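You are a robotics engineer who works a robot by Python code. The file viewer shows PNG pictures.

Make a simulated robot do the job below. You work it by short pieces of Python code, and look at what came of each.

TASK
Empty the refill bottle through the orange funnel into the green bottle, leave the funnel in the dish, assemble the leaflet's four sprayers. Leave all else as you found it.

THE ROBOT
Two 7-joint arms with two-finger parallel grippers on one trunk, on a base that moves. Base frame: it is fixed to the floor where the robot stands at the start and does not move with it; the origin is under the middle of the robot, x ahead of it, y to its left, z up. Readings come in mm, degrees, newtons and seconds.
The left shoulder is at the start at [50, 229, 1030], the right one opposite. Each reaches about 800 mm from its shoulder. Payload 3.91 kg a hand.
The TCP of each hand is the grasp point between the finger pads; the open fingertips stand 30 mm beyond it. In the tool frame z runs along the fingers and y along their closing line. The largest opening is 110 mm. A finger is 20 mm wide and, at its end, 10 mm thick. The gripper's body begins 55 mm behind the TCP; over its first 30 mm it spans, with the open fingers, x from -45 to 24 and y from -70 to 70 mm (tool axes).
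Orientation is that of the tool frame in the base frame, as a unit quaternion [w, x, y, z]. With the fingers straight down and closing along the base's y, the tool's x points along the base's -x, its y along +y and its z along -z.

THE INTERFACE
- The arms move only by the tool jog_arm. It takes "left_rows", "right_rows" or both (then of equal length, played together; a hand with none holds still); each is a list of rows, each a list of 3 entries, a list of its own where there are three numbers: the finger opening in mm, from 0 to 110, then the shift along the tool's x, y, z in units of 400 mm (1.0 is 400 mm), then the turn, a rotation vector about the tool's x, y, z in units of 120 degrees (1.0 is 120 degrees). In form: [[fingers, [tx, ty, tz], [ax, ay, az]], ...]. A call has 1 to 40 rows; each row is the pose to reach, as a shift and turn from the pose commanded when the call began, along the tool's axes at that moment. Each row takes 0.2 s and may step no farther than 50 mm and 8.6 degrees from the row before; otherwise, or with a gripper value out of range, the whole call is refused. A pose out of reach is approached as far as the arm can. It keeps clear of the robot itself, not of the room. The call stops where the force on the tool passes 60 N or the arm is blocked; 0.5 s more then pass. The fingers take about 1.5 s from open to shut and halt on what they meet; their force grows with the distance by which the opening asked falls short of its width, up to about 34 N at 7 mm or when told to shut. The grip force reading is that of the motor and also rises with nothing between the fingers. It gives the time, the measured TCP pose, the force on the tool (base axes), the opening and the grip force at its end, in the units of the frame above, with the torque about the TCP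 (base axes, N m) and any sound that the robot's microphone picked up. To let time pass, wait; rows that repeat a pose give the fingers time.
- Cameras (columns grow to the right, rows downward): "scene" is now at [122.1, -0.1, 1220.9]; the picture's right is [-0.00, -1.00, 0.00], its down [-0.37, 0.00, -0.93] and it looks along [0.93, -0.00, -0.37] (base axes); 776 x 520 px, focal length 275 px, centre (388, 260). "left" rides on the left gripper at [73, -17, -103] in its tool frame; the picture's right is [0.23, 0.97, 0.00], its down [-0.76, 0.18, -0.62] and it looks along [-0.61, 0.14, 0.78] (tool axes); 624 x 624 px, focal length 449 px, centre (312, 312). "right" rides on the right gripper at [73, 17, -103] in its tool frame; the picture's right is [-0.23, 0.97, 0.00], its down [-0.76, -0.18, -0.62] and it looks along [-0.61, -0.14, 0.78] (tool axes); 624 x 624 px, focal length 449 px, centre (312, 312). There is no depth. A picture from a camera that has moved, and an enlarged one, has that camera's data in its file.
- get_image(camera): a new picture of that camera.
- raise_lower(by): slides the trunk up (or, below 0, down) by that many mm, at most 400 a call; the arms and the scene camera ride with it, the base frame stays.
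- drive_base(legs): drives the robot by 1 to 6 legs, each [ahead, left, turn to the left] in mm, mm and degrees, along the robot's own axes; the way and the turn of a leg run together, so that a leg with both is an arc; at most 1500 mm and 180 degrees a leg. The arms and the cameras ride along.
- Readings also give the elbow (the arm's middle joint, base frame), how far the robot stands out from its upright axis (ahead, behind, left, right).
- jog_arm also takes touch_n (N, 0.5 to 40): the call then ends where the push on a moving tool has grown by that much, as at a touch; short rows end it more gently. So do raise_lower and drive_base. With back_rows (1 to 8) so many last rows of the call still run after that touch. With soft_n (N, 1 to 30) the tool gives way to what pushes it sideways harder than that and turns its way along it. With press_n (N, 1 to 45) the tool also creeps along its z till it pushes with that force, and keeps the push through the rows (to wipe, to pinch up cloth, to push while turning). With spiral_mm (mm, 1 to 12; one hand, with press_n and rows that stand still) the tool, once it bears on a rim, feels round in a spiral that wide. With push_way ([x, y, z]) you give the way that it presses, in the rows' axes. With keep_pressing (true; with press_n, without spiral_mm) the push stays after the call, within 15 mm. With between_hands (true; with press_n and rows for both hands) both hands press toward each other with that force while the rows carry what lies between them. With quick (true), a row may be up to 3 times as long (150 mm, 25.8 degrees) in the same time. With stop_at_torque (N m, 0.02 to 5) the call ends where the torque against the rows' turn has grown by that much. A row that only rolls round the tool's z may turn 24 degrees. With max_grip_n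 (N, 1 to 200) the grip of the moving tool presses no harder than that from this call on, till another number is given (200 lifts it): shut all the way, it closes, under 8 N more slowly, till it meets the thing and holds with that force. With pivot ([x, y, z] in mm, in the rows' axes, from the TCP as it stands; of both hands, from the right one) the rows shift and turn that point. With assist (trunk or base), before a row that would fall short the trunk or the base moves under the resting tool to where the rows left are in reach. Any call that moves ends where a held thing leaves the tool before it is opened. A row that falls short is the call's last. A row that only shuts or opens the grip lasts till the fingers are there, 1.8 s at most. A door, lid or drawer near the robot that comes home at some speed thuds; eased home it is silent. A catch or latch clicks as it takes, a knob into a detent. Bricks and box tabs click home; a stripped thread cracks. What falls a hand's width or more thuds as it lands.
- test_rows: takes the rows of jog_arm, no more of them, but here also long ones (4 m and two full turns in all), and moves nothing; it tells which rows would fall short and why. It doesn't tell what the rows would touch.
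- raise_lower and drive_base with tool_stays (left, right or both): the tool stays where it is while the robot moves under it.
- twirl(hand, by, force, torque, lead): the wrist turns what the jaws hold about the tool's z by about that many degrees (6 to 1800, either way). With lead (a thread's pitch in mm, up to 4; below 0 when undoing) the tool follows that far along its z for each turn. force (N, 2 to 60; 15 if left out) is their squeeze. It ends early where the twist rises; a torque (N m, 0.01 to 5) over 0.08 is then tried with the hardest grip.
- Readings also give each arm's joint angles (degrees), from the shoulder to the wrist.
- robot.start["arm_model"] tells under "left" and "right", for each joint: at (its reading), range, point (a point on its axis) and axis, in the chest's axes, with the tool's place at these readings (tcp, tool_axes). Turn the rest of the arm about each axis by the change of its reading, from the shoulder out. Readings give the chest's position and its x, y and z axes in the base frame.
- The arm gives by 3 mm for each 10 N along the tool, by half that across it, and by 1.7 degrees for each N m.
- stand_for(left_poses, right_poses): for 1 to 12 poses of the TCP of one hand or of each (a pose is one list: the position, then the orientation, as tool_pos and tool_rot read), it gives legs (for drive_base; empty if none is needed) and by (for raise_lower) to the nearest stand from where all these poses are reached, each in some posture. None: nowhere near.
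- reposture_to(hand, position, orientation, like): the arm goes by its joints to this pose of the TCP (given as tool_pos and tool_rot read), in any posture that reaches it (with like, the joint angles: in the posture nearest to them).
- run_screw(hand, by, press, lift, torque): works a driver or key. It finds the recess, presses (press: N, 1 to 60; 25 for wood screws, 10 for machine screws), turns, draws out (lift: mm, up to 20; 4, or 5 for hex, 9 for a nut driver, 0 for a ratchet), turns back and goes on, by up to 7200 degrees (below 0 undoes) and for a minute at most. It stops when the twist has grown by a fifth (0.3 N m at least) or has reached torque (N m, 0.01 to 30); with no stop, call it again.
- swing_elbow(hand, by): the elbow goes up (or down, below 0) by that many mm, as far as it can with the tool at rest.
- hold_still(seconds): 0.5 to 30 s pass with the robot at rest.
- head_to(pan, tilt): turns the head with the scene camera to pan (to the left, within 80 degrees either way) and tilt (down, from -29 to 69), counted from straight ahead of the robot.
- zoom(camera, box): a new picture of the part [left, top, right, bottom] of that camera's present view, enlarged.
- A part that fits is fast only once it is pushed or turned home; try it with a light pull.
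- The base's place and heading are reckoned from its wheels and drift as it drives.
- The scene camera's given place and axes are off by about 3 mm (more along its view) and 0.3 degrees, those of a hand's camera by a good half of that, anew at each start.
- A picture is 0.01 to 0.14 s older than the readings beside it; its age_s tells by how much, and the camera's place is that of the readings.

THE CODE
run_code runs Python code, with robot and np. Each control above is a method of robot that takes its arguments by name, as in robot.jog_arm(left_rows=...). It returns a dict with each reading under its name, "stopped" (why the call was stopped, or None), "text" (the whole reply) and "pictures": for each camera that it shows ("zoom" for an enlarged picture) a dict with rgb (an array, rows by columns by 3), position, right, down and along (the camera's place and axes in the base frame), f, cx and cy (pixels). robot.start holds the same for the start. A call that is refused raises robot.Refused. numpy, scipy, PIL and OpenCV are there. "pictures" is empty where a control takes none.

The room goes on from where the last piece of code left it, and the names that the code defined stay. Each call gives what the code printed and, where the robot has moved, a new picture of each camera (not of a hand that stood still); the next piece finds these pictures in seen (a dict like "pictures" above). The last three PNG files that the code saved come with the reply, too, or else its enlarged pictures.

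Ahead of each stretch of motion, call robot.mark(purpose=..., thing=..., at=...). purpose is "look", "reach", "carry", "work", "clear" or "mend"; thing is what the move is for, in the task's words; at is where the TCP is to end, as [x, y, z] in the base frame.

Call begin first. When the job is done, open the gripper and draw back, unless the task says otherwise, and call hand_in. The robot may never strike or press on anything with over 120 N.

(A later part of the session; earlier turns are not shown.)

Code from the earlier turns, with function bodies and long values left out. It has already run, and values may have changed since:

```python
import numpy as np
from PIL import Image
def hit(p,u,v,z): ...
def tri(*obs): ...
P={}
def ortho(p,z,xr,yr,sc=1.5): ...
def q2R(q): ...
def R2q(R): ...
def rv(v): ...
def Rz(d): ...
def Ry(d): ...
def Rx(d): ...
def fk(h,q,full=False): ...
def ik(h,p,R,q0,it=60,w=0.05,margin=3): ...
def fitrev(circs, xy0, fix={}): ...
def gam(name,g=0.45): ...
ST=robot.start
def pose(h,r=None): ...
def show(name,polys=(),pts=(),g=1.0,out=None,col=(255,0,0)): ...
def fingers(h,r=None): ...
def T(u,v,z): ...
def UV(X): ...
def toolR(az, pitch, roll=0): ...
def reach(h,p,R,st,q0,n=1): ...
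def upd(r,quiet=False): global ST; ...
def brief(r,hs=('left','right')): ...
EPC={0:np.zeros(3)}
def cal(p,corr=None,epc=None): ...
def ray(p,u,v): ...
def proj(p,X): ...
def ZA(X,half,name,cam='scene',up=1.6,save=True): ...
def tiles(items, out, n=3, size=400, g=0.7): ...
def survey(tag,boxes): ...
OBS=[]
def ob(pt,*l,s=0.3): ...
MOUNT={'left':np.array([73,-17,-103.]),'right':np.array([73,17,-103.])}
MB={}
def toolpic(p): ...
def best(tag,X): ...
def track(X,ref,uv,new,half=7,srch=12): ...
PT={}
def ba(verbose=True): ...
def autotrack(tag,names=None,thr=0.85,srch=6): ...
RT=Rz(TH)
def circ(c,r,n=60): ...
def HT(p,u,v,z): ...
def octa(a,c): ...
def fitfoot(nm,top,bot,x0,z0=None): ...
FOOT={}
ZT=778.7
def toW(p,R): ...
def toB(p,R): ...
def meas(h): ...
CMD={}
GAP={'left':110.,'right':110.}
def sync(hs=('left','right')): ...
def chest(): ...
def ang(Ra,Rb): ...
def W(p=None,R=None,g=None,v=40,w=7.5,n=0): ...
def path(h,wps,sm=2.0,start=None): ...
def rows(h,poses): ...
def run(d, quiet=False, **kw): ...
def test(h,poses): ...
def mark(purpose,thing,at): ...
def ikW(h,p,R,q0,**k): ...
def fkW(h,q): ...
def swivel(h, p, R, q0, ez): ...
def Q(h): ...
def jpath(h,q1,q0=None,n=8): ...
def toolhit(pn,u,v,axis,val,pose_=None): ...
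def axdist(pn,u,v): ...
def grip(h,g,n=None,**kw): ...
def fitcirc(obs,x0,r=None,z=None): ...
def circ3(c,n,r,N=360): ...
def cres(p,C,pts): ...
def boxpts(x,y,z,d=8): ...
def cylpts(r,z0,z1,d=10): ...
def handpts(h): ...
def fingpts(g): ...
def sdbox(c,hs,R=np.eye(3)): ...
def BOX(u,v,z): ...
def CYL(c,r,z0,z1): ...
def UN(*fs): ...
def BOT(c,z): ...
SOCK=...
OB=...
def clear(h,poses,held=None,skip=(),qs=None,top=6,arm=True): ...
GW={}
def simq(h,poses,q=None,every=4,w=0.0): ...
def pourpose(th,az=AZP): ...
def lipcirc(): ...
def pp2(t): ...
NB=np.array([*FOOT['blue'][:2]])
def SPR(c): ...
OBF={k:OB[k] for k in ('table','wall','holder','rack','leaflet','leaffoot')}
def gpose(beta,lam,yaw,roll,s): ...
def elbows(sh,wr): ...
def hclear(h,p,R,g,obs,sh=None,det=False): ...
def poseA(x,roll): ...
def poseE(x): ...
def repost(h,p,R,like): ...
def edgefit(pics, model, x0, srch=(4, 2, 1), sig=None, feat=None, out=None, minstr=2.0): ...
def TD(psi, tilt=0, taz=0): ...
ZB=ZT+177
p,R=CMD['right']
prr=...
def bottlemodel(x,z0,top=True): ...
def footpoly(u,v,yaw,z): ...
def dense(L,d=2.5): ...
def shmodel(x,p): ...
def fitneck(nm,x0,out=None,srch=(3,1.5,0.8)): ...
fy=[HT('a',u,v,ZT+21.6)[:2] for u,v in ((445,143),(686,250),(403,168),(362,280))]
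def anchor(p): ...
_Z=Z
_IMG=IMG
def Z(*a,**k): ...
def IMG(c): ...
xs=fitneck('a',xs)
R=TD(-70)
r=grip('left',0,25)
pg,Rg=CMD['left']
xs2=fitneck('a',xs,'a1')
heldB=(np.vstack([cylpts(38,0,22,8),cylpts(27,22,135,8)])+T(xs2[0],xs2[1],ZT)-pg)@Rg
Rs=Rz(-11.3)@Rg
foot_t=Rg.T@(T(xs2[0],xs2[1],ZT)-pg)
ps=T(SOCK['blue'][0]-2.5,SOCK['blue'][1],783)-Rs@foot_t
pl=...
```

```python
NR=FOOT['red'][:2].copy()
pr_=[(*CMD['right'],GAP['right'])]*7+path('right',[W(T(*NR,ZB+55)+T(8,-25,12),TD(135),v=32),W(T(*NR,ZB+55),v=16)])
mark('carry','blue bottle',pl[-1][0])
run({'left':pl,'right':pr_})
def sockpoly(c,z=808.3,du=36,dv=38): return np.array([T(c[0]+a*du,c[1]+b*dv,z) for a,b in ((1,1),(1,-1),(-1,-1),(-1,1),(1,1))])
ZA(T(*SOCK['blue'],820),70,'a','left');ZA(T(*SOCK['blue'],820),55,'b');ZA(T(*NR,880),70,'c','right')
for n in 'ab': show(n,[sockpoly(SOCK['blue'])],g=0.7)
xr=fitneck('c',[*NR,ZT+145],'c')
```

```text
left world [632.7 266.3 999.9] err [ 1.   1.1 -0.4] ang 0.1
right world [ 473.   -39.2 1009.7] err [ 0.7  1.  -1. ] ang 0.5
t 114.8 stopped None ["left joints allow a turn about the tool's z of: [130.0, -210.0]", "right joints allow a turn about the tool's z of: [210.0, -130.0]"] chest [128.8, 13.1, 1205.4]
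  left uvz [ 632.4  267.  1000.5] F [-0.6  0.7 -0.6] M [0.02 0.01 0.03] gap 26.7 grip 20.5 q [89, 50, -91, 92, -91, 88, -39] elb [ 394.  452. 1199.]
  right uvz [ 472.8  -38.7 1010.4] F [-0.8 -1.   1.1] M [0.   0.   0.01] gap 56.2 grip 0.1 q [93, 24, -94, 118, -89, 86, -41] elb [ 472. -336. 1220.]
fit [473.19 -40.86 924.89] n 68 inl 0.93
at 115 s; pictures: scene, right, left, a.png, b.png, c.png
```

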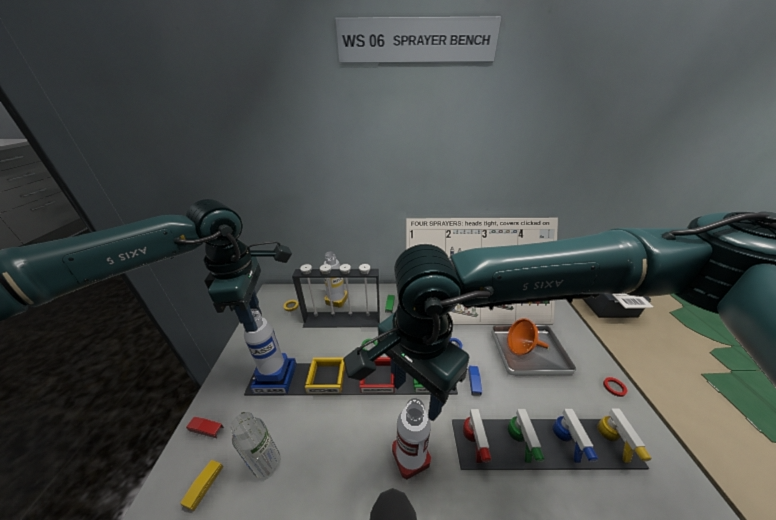

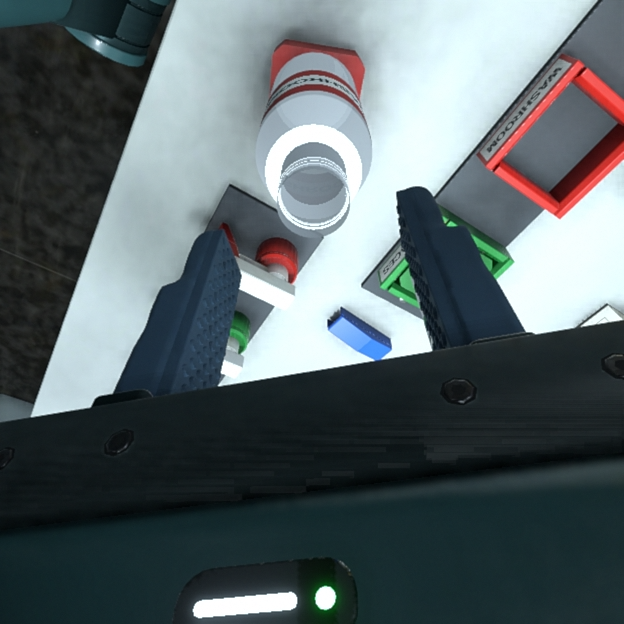

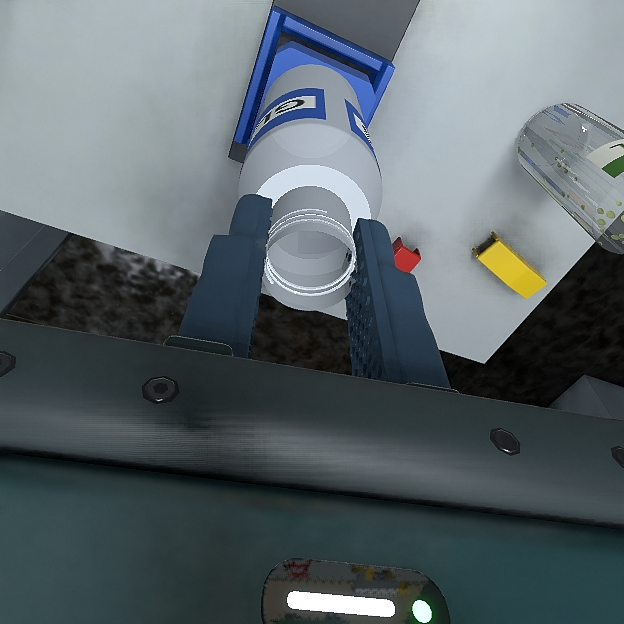

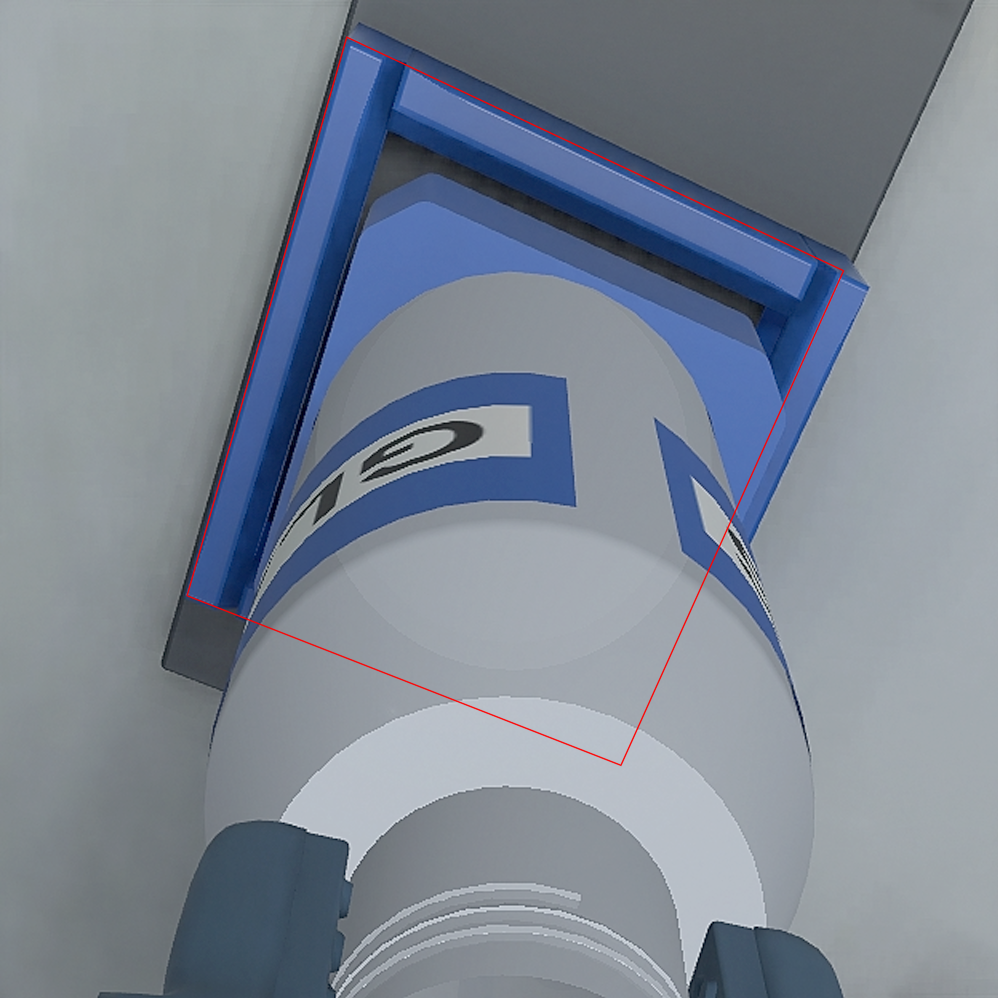

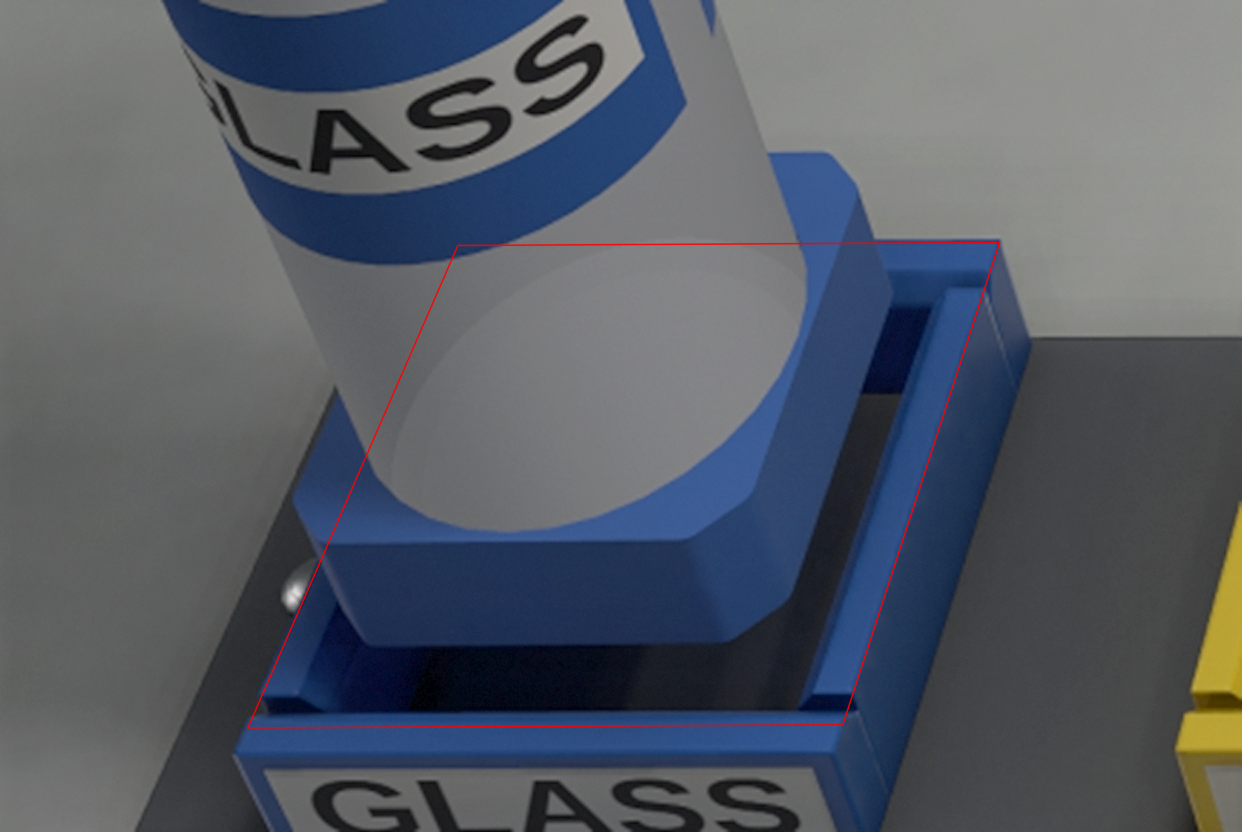

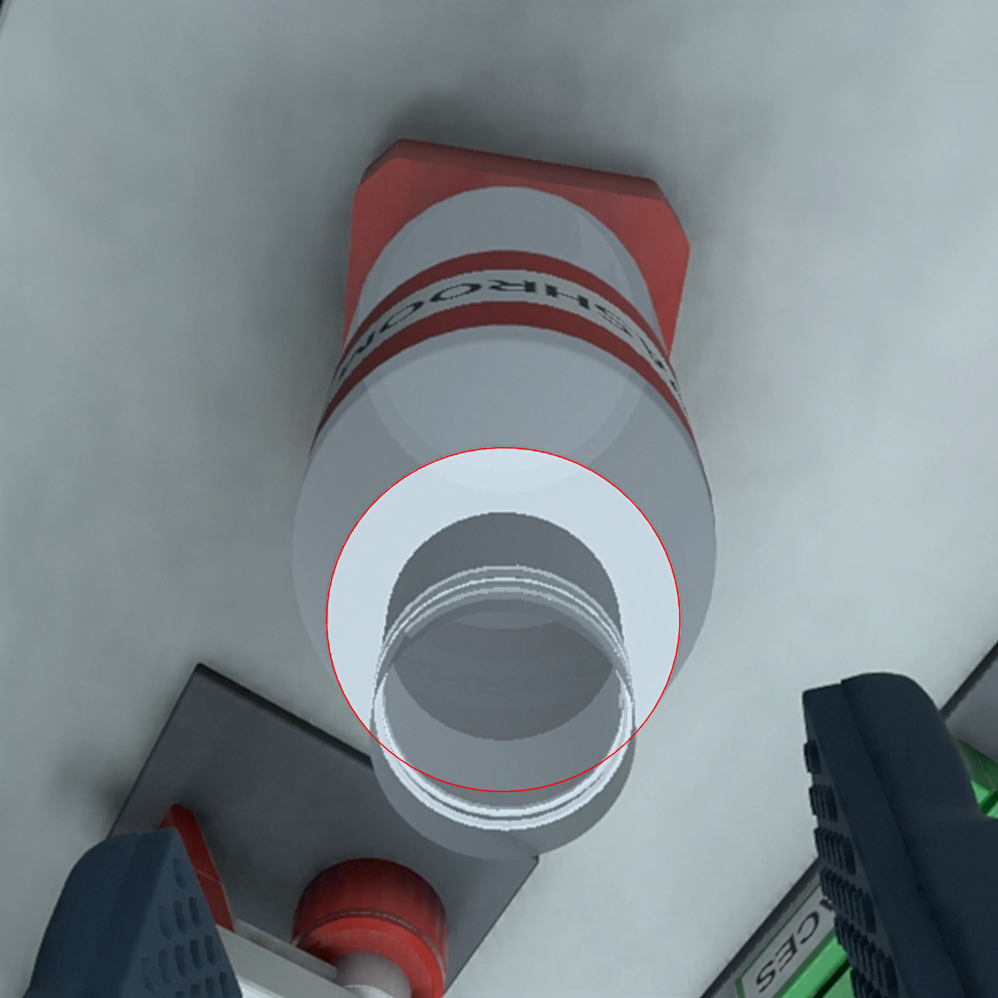

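```python
for c in SOCK: SOCK[c][0]=632.
OB['holder']=OBF['holder']=BOX((594,670),(-132,304),(ZT,808.5))
print('sock hand',[HT('a',u,v,808.3)[:2] for u,v in ((349,44),(868,288),(188,595))])
print('sock scene',[HT('b',u,v,808.3)[:2] for u,v in ((999,240),(234,754),(837,752))])
zf=UV(CMD['left'][0]+CMD['left'][1]@foot_t)[2];print(zf)
f1_=fitfoot('a',[(427,200),(366,228),(764,350)],[(431,173),(752,316)],[632,265,0],zf)
f2_=fitfoot('b',[(320,543),(688,539),(752,492),(293,494),(829,152),(857,186)],[(368,646),(731,641),(790,594),(893,292)],[632,265,0],zf)
```

```text
sock hand [array([669.49, 228.09]), array([593.86, 228.13]), array([669.9 , 303.34])]
sock scene [array([670.42, 227.69]), array([594.48, 303.82]), array([594.31, 227.11])]
818.8721909359306
a [631.75 264.55   0.41  28.45   5.68  19.74] 0.12
b [631.68 264.3    0.28  28.81   6.05  22.23] 0.26
at 115 s; pictures: none, as the robot has not moved
```

```python
def touchdown(h,dz,n=3,v=3,d=None):
    p,R=CMD[h];d=np.array([0,0,-1.]) if d is None else d
    return run({h:path(h,[W(p+dz*d,v=v)],sm=1)},touch_n=n)
p,R=CMD['left']
mark('carry','blue bottle',p+T(0.2,1.2,-36))
r=run({'left':path('left',[W(p+T(0.2,1.2,-6),v=5),W(p+T(0.2,1.2,-42),v=5)],sm=1)},touch_n=4)
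zf=UV(CMD['left'][0]+CMD['left'][1]@foot_t)[2];print('foot z',zf)
assert r['stopped'] and zf<786
grip('left',50);GW['left']=0
OB['blue']=BOT(SOCK['blue'],783)
pgr=T(xr[0],xr[1],xr[2]+5+30);p,R=CMD['left']
mark('reach','red bottle',pgr)
run({'left':path('left',[W(p+[0,0,75],v=22),W(p+T(10,10,105),v=22)]),'right':path('right',[W(pgr+[0,0,35],v=16),W(pgr,g=46,v=16)])})
r=grip('right',0,25);assert 24<r['right_finger_gap']<31
ZA(T(*NR,860),70,'c','right');xr2=fitneck('c',xr,'c')
ZA(T(*SOCK['blue'],860),90,'b')
```

```text
left world [632.8 267.1 966.5] err [0.6 0.4 8.4] ang 0.1
t 117.3 stopped stopped in row 10 (left hand): the force on the tool changed by as much as was asked; the commanded pose now lies on the row's line, as far along as the tool got ["left joints allow a turn about the tool's z of: [130.0, -210.0]", "stopped in row 10 (left hand): the force on the tool changed by as much as was asked; the commanded pose now lies on the row's line, as far along as the tool got"] chest [128.6, 13.0, 1205.4]
  left uvz [632.2 267.9 967. ] F [-0.2  0.5 -0.7] M [ 0.02  0.04 -0.01] gap 26.7 grip 19.9 q [85, 49, -92, 91, -93, 84, -40] elb [ 400.  449. 1186.]
foot z 785.2245706859619
left world [632.9 267.  966.5] err [ 0.  -0.1  0. ] ang 0.0
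t 117.8 stopped None ["left joints allow a turn about the tool's z of: [130.0, -210.0]"] chest [128.7, 13.0, 1205.4]
  left uvz [632.2 267.9 967. ] F [ 0.5 -1.4 -0.1] M [0.02 0.02 0.01] gap 50.0 grip 0.0 q [85, 49, -92, 91, -93, 84, -40] elb [ 400.  449. 1186.]
left world [ 642.3  276.7 1071. ] err [-0.5 -0.4 -0.6] ang 0.2
right world [472.6 -41.2 959.4] err [-0.6 -0.4 -0.5] ang 0.3
t 119.7 stopped None ["left joints allow a turn about the tool's z of: [130.0, -210.0]", "right joints allow a turn about the tool's z of: [210.0, -130.0]"] chest [128.7, 13.0, 1205.4]
  left uvz [ 640.9  277.6 1071.5] F [0.5 0.3 0.5] M [0.02 0.01 0.03] gap 50.0 grip 0.1 q [95, 49, -87, 87, -87, 97, -42] elb [ 398.  450. 1226.]
  right uvz [471.5 -40.8 959.8] F [ 0.4 -1.1  0.2] M [-0.01  0.01  0.01] gap 46.2 grip 0.0 q [88, 24, -99, 117, -96, 82, -41] elb [ 472. -339. 1194.]
right world [472.6 -41.2 959.3] err [-0.4 -0.3 -0.4] ang 0.2
t 120.8 stopped None ["right joints allow a turn about the tool's z of: [210.0, -130.0]"] chest [128.7, 13.0, 1205.4]
  right uvz [471.5 -40.8 959.7] F [ 0.2  0.5 -0.3] M [ 0.01 -0.    0.01] gap 27.2 grip 22.0 q [88, 24, -99, 117, -96, 82, -41] elb [ 472. -339. 1194.]
fit [472.46 -40.75 923.75] n 52 inl 0.88
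at 121 s; pictures: scene, right, left, c.png, b.png
```

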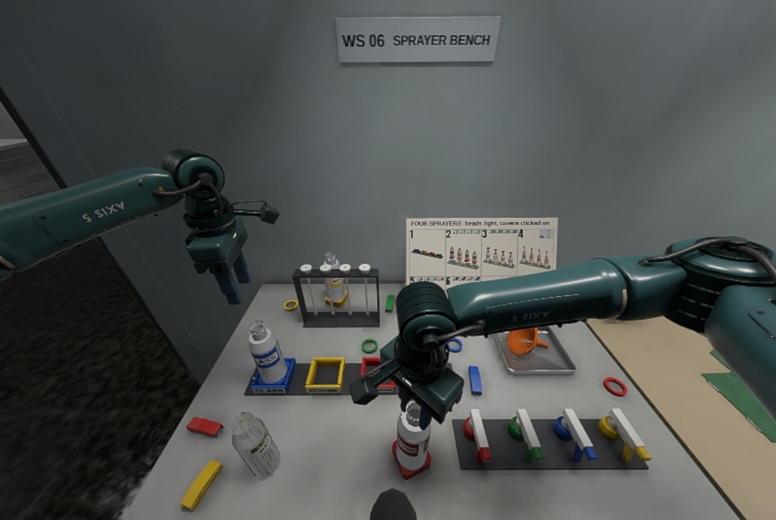

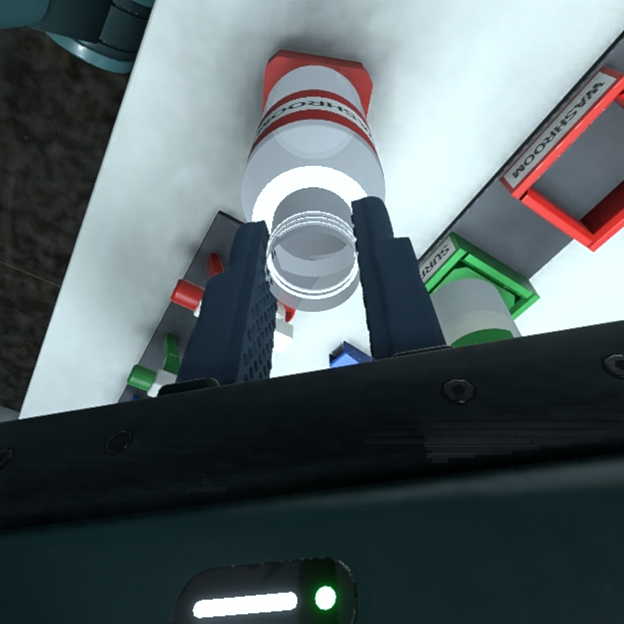

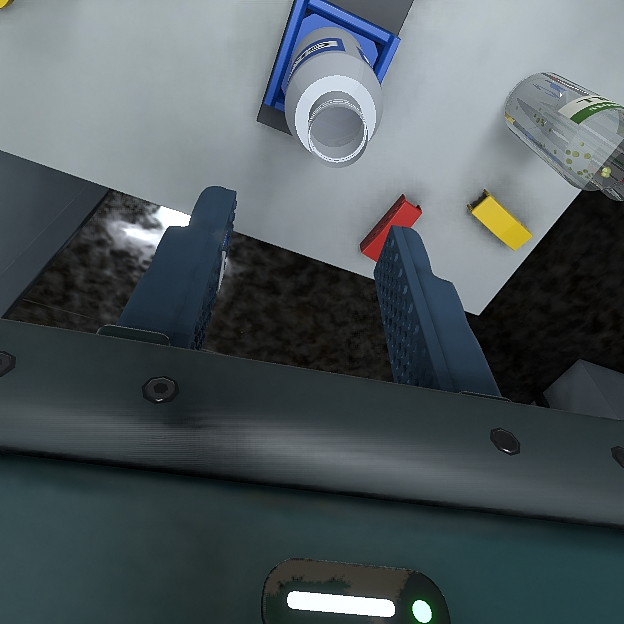

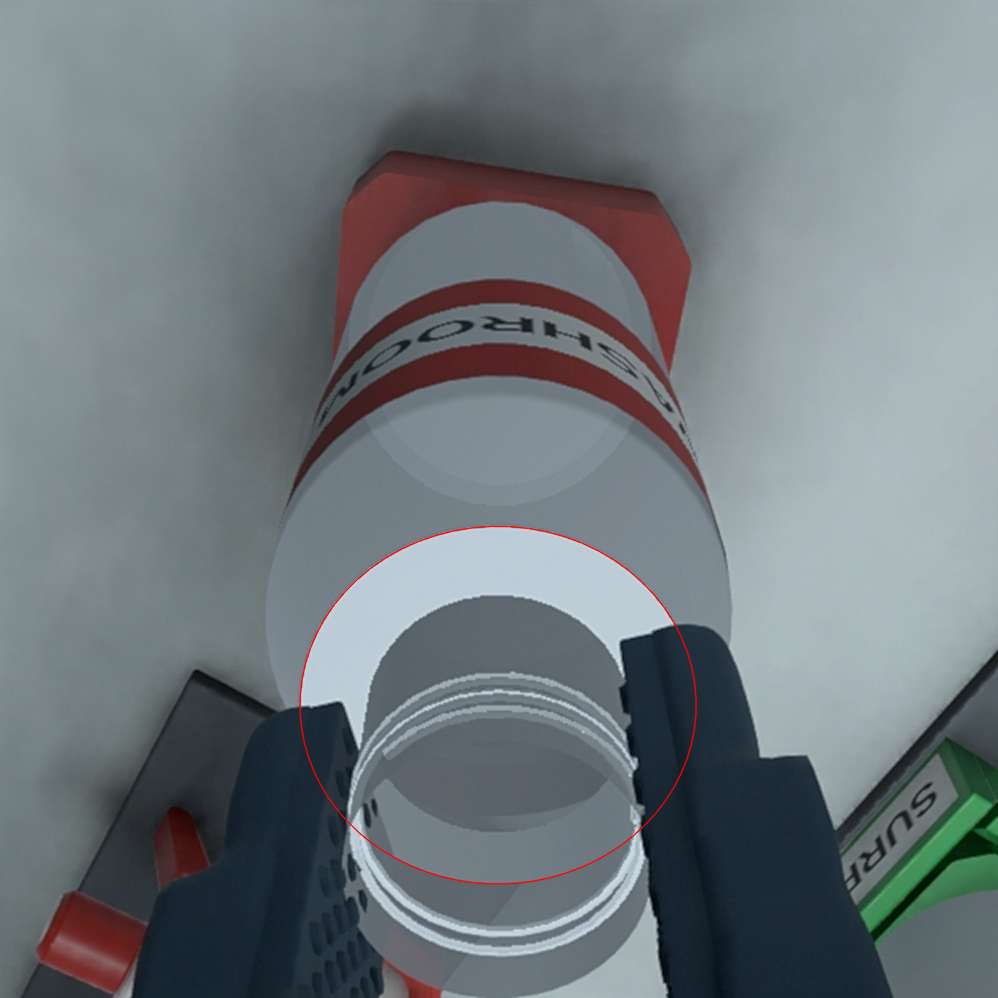

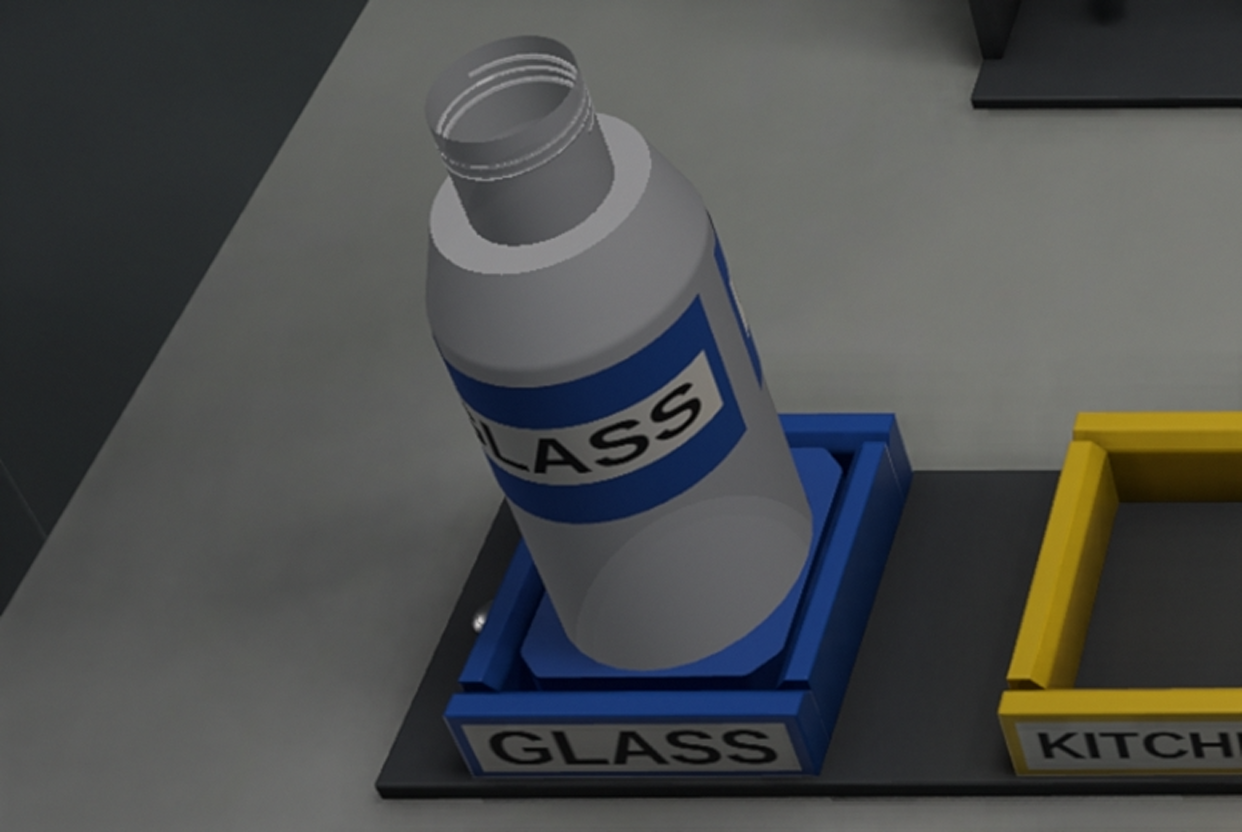

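```python
f=fitfoot('c',[(387,172),(663,213),(345,205),(691,264)],[(393,151),(653,191)],[472.3,-40.5,23])
pg,Rg=CMD['right'];GW['right']=28
yaw=(f[2]+22.9)/2+90
heldB=(np.vstack([cylpts(38,0,22,8),cylpts(27,22,135,8)])+T(xr2[0],xr2[1],ZT)-pg)@Rg
foot_t=Rg.T@(T(xr2[0],xr2[1],ZT)-pg);Rs=Rz(-yaw)@Rg
ps=T(*SOCK['red'],783)-Rs@foot_t
pr_=path('right',[W(pg+T(5,2,55),Rz(-15)@Rg,v=22),W(ps+T(-25,-3,64),Rz(-yaw+8)@Rg,v=34),W(ps+[0,0,36],Rs,v=14)],sm=2.5)
clear('right',pr_[3:],held=heldB,skip=('red',));t=test('right',pr_);assert 'every row' in t
mark('carry','red bottle',pr_[-1][0])
run({'right':pr_})
ZA(T(*SOCK['red'],820),70,'a','right');ZA(T(*SOCK['red'],820),55,'b')
zf=UV(CMD['right'][0]+CMD['right'][1]@foot_t)[2]
for n in 'ab': show(n,[sockpoly(SOCK['red'],du=38),footpoly(*SOCK['red'],0,zf+22),footpoly(*SOCK['red'],0,zf)],g=0.7,col=(0,255,255))
```

```text
c [473.09 -40.79  23.52  28.84   6.24  19.05] 0.18
clear: [(10, 'held-holder', 16), (40, 'held-table', 16), (46, 'held-green', 16), (65, 'held-heads', 0), (80, 'fing-green', 16), (104, 'hand-green', 16)] q end [ 91.   5. -95.  71. -87.  86.  44.]
test: every row is in reach
right world [ 631.    25.  1000.2] err [-0.5 -0.5  0.3] ang 0.2
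t 125.3 stopped None ["right joints allow a turn about the tool's z of: [130.0, -210.0]"] chest [128.6, 12.1, 1207.2]
  right uvz [ 630.5   25.2 1000.8] F [ 0.9  1.  -0.6] M [-0.   -0.02  0.  ] gap 27.2 grip 22.1 q [92, 5, -96, 71, -86, 85, 44] elb [ 490. -241. 1213.]
at 125 s; pictures: scene, right, a.png, b.png
```

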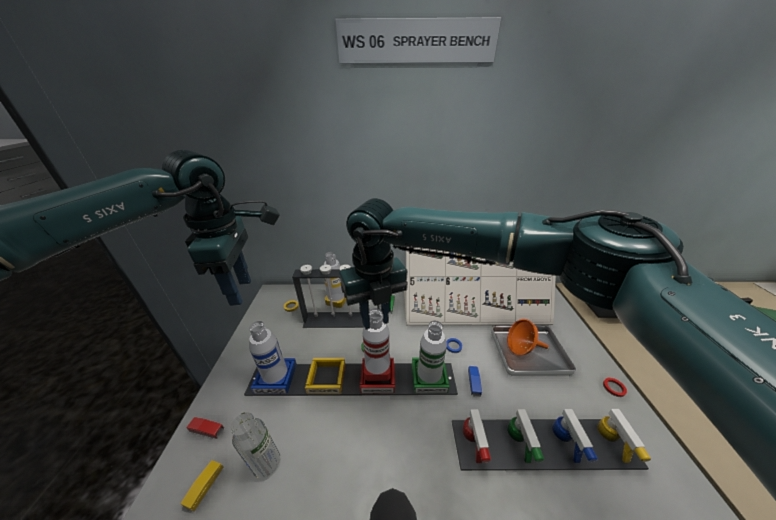

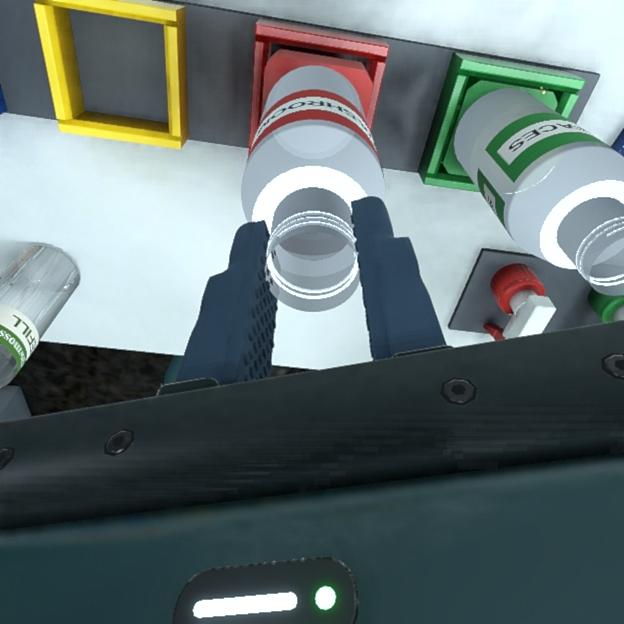

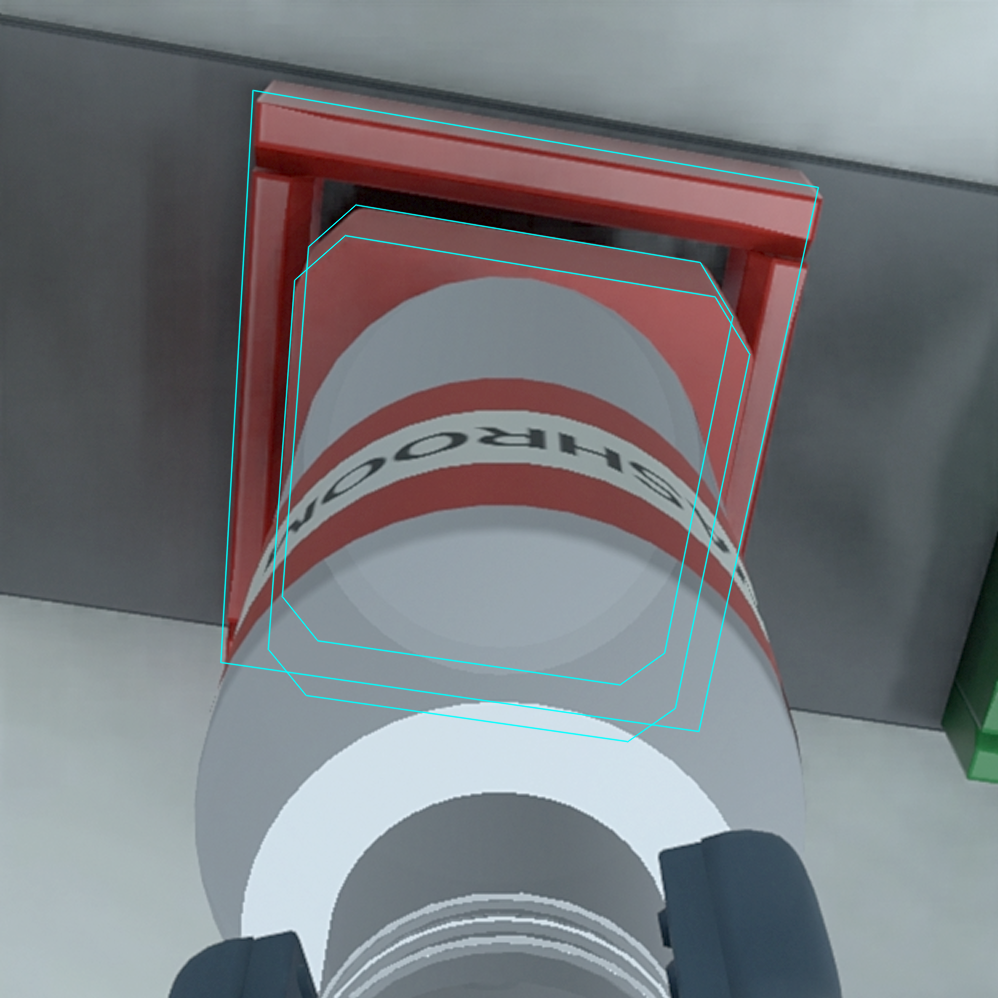

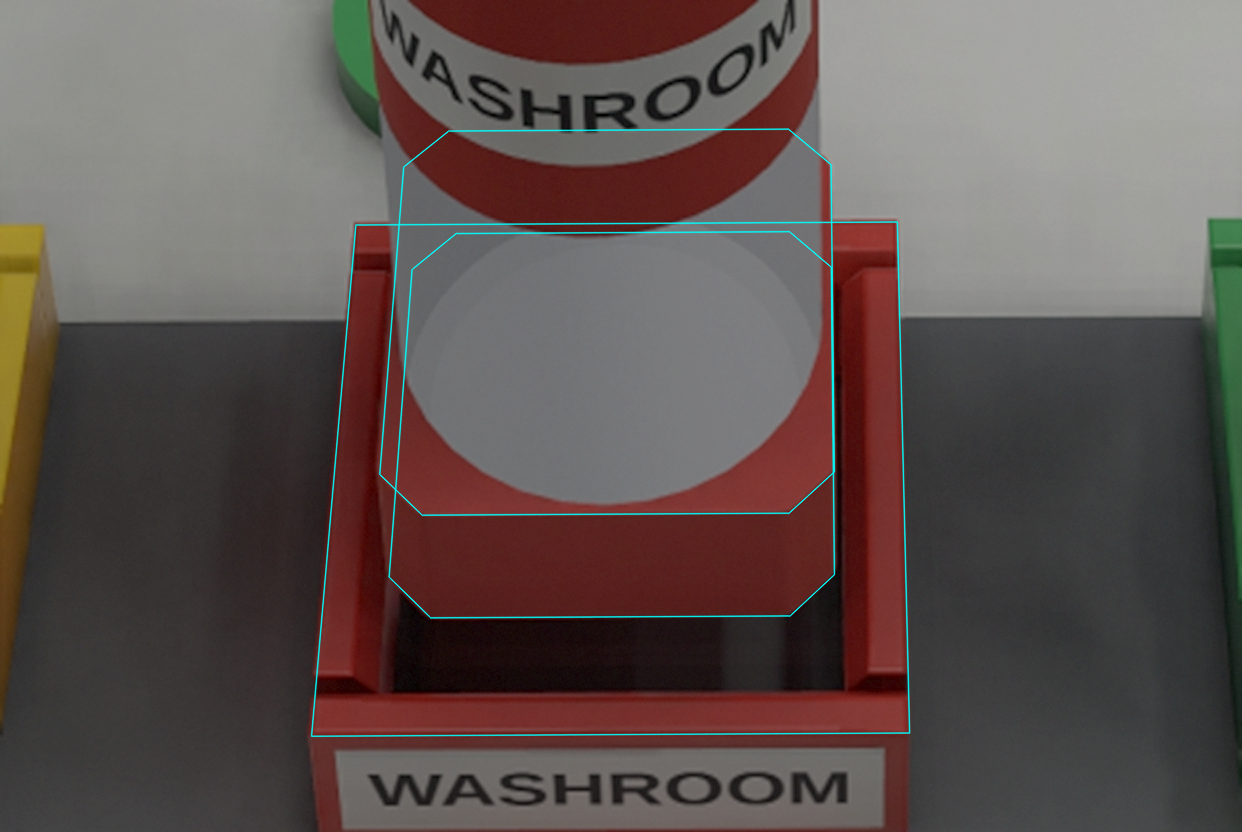

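```python
p,R=CMD['right']
mark('carry','red bottle',p+T(0,0,-36))
r=run({'right':path('right',[W(p+T(-0.4,-0.2,-6),v=5),W(p+T(-0.4,-0.2,-42),v=5)],sm=1)},touch_n=4)
zf=UV(CMD['right'][0]+CMD['right'][1]@foot_t)[2];print('foot z',zf)
assert r['stopped'] and zf<786.5
p,R=CMD['right']
mark('clear','red bottle',p+T(-30,-110,105))
grip('right',50);GW['right']=0;OB['red']=BOT(SOCK['red'],783)
run({'right':path('right',[W(p+[0,0,75],v=22),W(p+T(-60,-200,105),TD(10),v=36)],sm=2.5)})
mark('reach','yellow bottle',CMD['left'][0]+T(78,118,0))
upd(robot.drive_base(legs=[[78,118,0]]))
print(UV(ST['chest position']),ST['robot x, y, heading'])
EP=2;EPC[2]=EPC[1].copy()
boxes=[[x,y,x+150,y+100] for y in (250,335,420) for x in (180,300,420,540,625)]
survey('E',boxes)
def autotrack(tag,names=None,thr=0.9,srch=6):
    for n in names or list(PT):
        refs=[o for o in OBS if o[1]==n and P[o[0]]['cam']=='scene' and not o[0].startswith(tag)]
        new=best(tag,PT[n])
        if not refs or new is None: continue
        pn=P[new];o=refs[-1]
        uv,mx=track(PT[n],o[0],o[2:4],new,half=5,srch=srch)
        print(n,round(mx,2),(uv-proj(pn,PT[n])).round(0),end=' | ')
        if mx>thr: OBS.append((new,n,uv[0],uv[1],0.6))
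autotrack('E',srch=10);print();ba();sync()
Image.fromarray(IMG('scene')['rgb']).resize((1552,1040),Image.LANCZOS).save('a.png')
```

```text
right world [631.7  25.7 964.9] err [0.7 0.6 6.9] ang 0.2
t 127.7 stopped stopped in row 10 (right hand): the force on the tool changed by as much as was asked; the commanded pose now lies on the row's line, as far along as the tool got ["right joints allow a turn about the tool's z of: [130.0, -210.0]", "stopped in row 10 (right hand): the force on the tool changed by as much as was asked; the commanded pose now lies on the row's line, as far along as the tool got"] chest [128.4, 12.1, 1207.2]
  right uvz [631.   26.4 965. ] F [-0.1  0.   1.2] M [-0.02 -0.05  0.01] gap 27.2 grip 22.5 q [88, 5, -98, 70, -89, 82, 44] elb [ 491. -235. 1195.]
foot z 783.9846363271639
right world [631.7  25.7 964.9] err [-0. -0.  0.] ang 0.0
t 128.4 stopped None ["right joints allow a turn about the tool's z of: [130.0, -210.0]"] chest [128.5, 12.1, 1207.2]
  right uvz [631.   26.4 965. ] F [0.2 0.1 0.8] M [ 0.02 -0.03  0.03] gap 50.1 grip 0.1 q [88, 5, -98, 70, -89, 82, 44] elb [ 491. -235. 1195.]
right world [ 571.4 -175.4 1072.8] err [-0.2 -1.1  2.9] ang 0.3
t 131.3 stopped None ["right joints allow a turn about the tool's z of: [120.0, -220.0]"] chest [128.5, 12.2, 1207.2]
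  right uvz [ 571.6 -174.4 1074. ] F [ 0.3  0.7 -0.2] M [0.02 0.04 0.02] gap 50.1 grip 0.0 q [99, 44, -92, 106, -82, 93, 52] elb [ 413. -431. 1245.]
t 133.2 stopped None [] chest [191.6, 136.0, 1206.7]
  left uvz [ 718.4  392.5 1070.1] F [0.6 0.6 0.4] M [ 0.01 -0.02 -0.01] gap 50.0 grip 0.0 q [95, 49, -87, 88, -87, 96, -42] elb [ 475.  562. 1228.]
  right uvz [ 648.3  -60.1 1070.3] F [ 1.4 -0.2 -0.5] M [-0.02  0.02 -0.01] gap 50.1 grip 0.0 q [99, 44, -92, 106, -82, 93, 52] elb [ 495. -314. 1244.]
[ 205.65  113.65 1206.7 ] [193.0, 136.1, 6.5]
matBL 0.96 [4. 9.] | plBR 0.67 [-35. -26.] | plFL 0.94 [ 4. -3.] | plFR 0.98 [ 6. -0.] | rackFL 0.96 [3. 0.] | rackFR 0.96 [ 3. -1.] | rc1 0.99 [0. 5.] | rc2 0.97 [3. 9.] | sbBL 0.5 [-38.  19.] | sbBR 0.97 [2. 3.] | srBL 0.71 [-13. -18.] | srBR 0.63 [27. -6.] | syBL 0.99 [2. 2.] | syBR 0.98 [3. 3.] | tBL 0.98 [ 1. -1.] | yc2 0.99 [ 4. 10.] | 
scene [-1.01  0.26  3.33 -0.09 -0.21  0.25] +- [0.99 0.82 0.69 0.08 0.07 0.05]
left [ 0.65  1.33  2.02 -0.18  0.02 -0.02] +- [0.4  0.4  0.49 0.12 0.11 0.08]
right [-0.67  0.76  0.63 -0.14  0.01  0.1 ] +- [0.51 0.49 0.63 0.15 0.15 0.12]
{'tbl': (778.4, 1.2), 'sock': (808.0, 1.2), 'plate': (782.3, 1.3), 'mat': (783.4, 1.2), 'rack': (779.9, 1.4), 'noz': (834.0, 1.0)} {0: array([0., 0., 0.]), 1: array([ 0.39,  1.32, -0.16]), 2: array([ 1.37,  2.51, -0.17])}
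rms 0.6 [('l2', 'plFL', array([-1.3,  2.8])), ('l4', 'plFL', array([-0.5,  2.5])), ('f2', 'plFL', array([2.5, 2.5]))]
fingers [ 0.2 -0.5  0.2  0.9  0.2 -0.8 -0.3  0.6  0.1 -0.5 -0.4 -0.1  0.1  0.5]
at 133 s; pictures: scene, right, left, a.png
```

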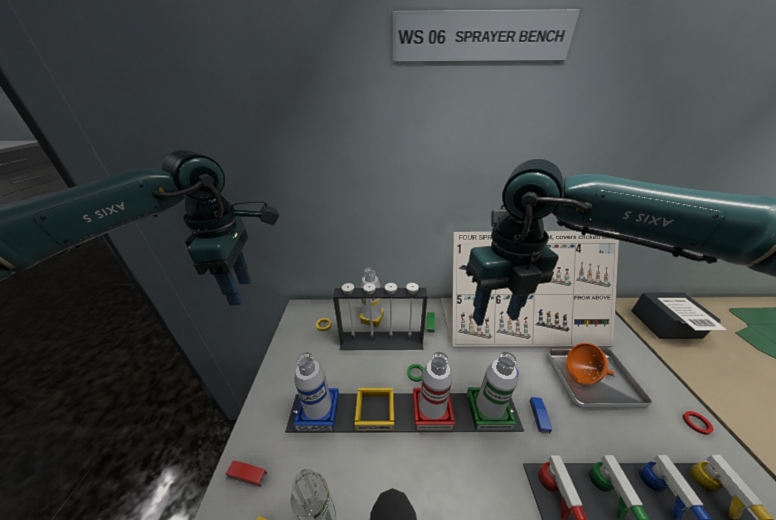

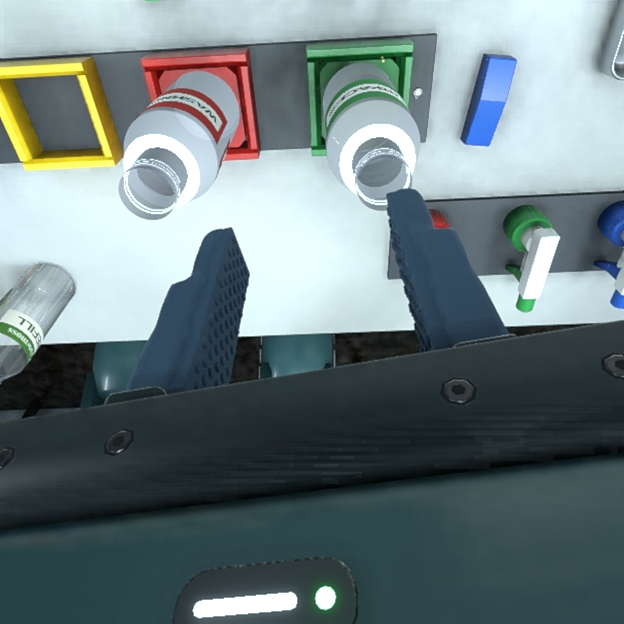

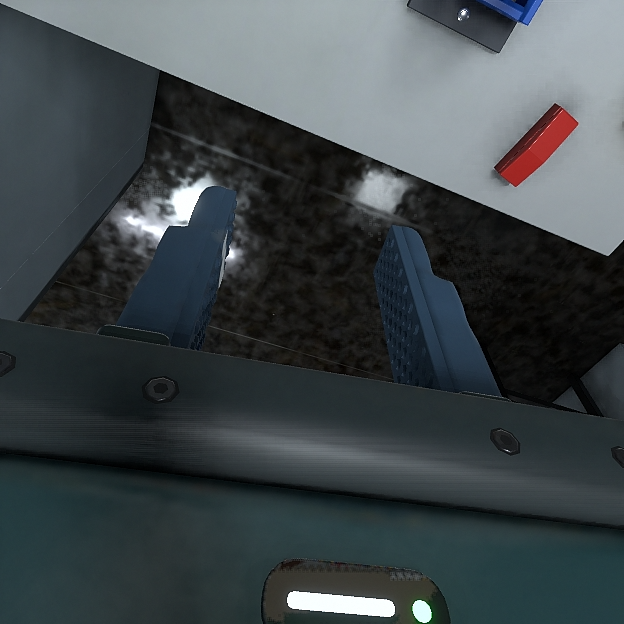

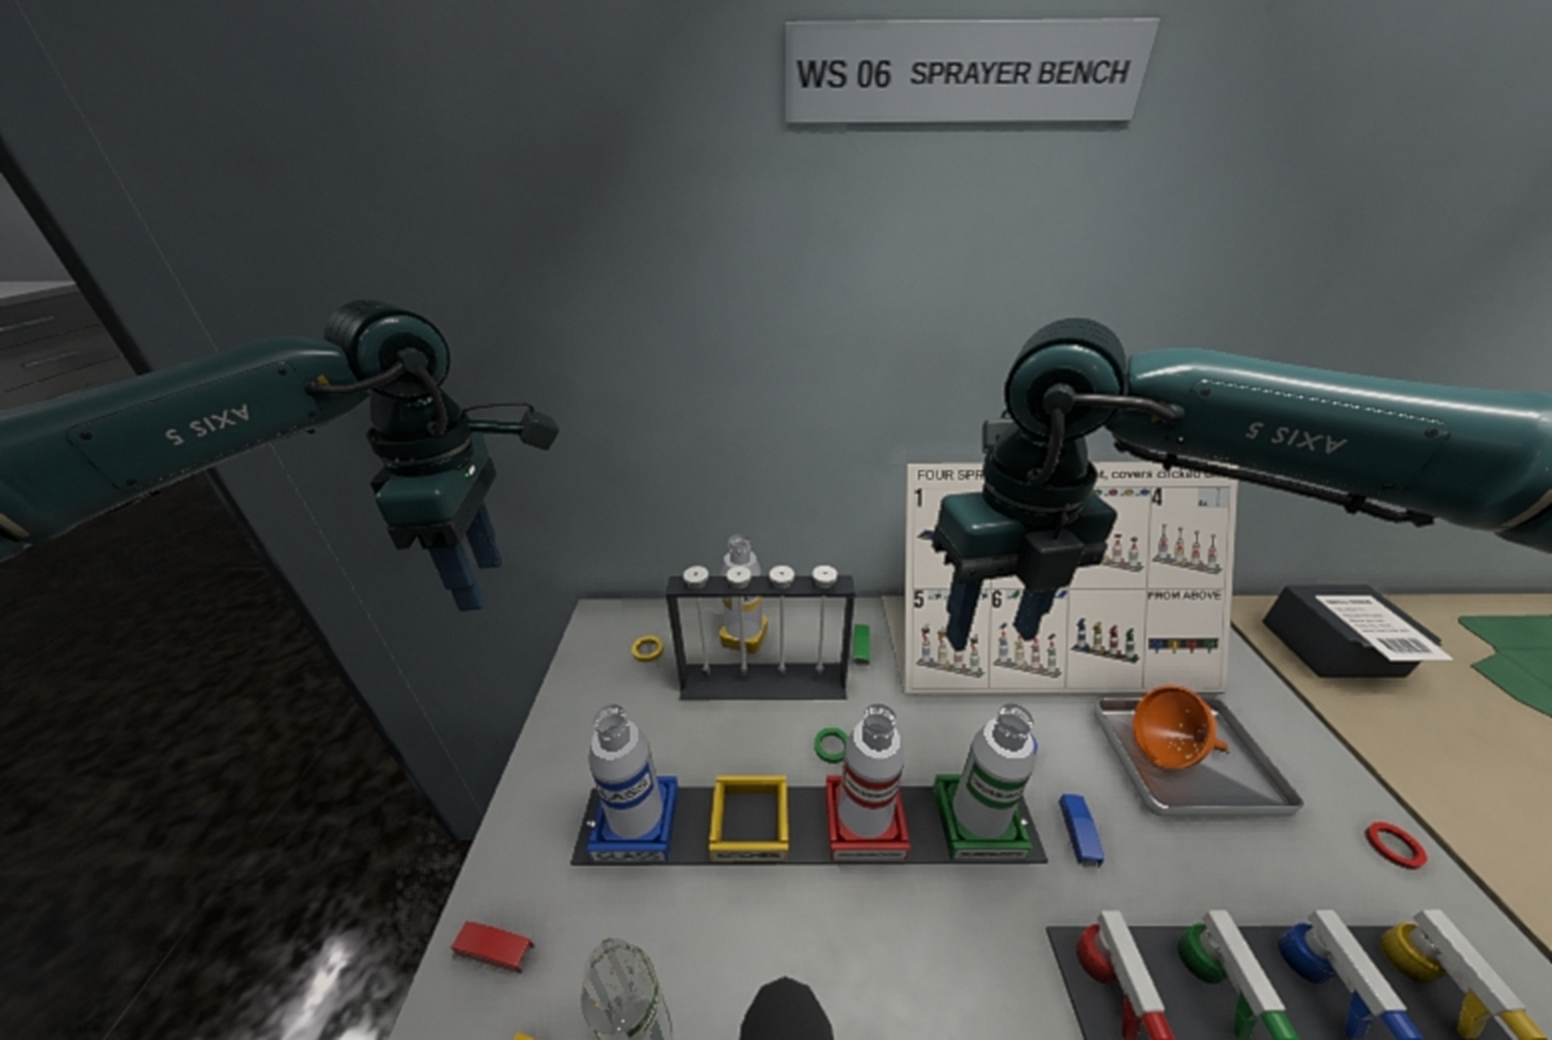

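```python
ZT=778.5
ZA(T(904,164,940),40,'a');xy_=edgefit([P['a']],lambda x,p:[circ(T(x[0],x[1],ZT+176),14,60)],[904,164],out=['a'])
def ringmodel(x,p):
    c=T(x[0],x[1],x[2] if len(x)>2 else ZT+8);return [circ(c,21.3,72)]
RING={}
for c,x0 in (('yellow',(880,301)),('green',(725,48)),('blue',(728,-177)),('red',(612,-524))):
    ZA(T(*x0,ZT+5),45,'r'+c,save=False);RING[c]=edgefit([P['r'+c]],ringmodel,x0,srch=(5,2,1),out=['r'+c])
W_=Image.new('RGB',(1242,832))
for i,c in enumerate(RING): W_.paste(Image.open('r'+c+'.png').resize((621,416)),((i%2)*621,(i//2)*416))
W_.save('b.png');show('a',[],out='a',g=0.7)
ZA(T(823,135,900),100,'c')
print([HT('c',*proj(P['c'],T(823.5,v,967)),967) for v in (210.5,160.7,110.7,61)])
show('c',[circ(T(823.5,v,967),14) for v in (210.5,160.7,110.7,61)],g=0.8)
```

```text
fit [896.07 163.88] n 58 inl 0.52
fit [880.68 302.74] n 72 inl 0.99
fit [725.15  51.15] n 59 inl 0.97
fit [ 726.23 -172.14] n 30 inl 0.67
fit [ 608.16 -520.88] n 23 inl 0.48
[array([823.5, 210.5, 967. ]), array([823.5, 160.7, 967. ]), array([823.5, 110.7, 967. ]), array([823.5,  61. , 967. ])]
at 133 s; pictures: b.png, a.png, c.png
```

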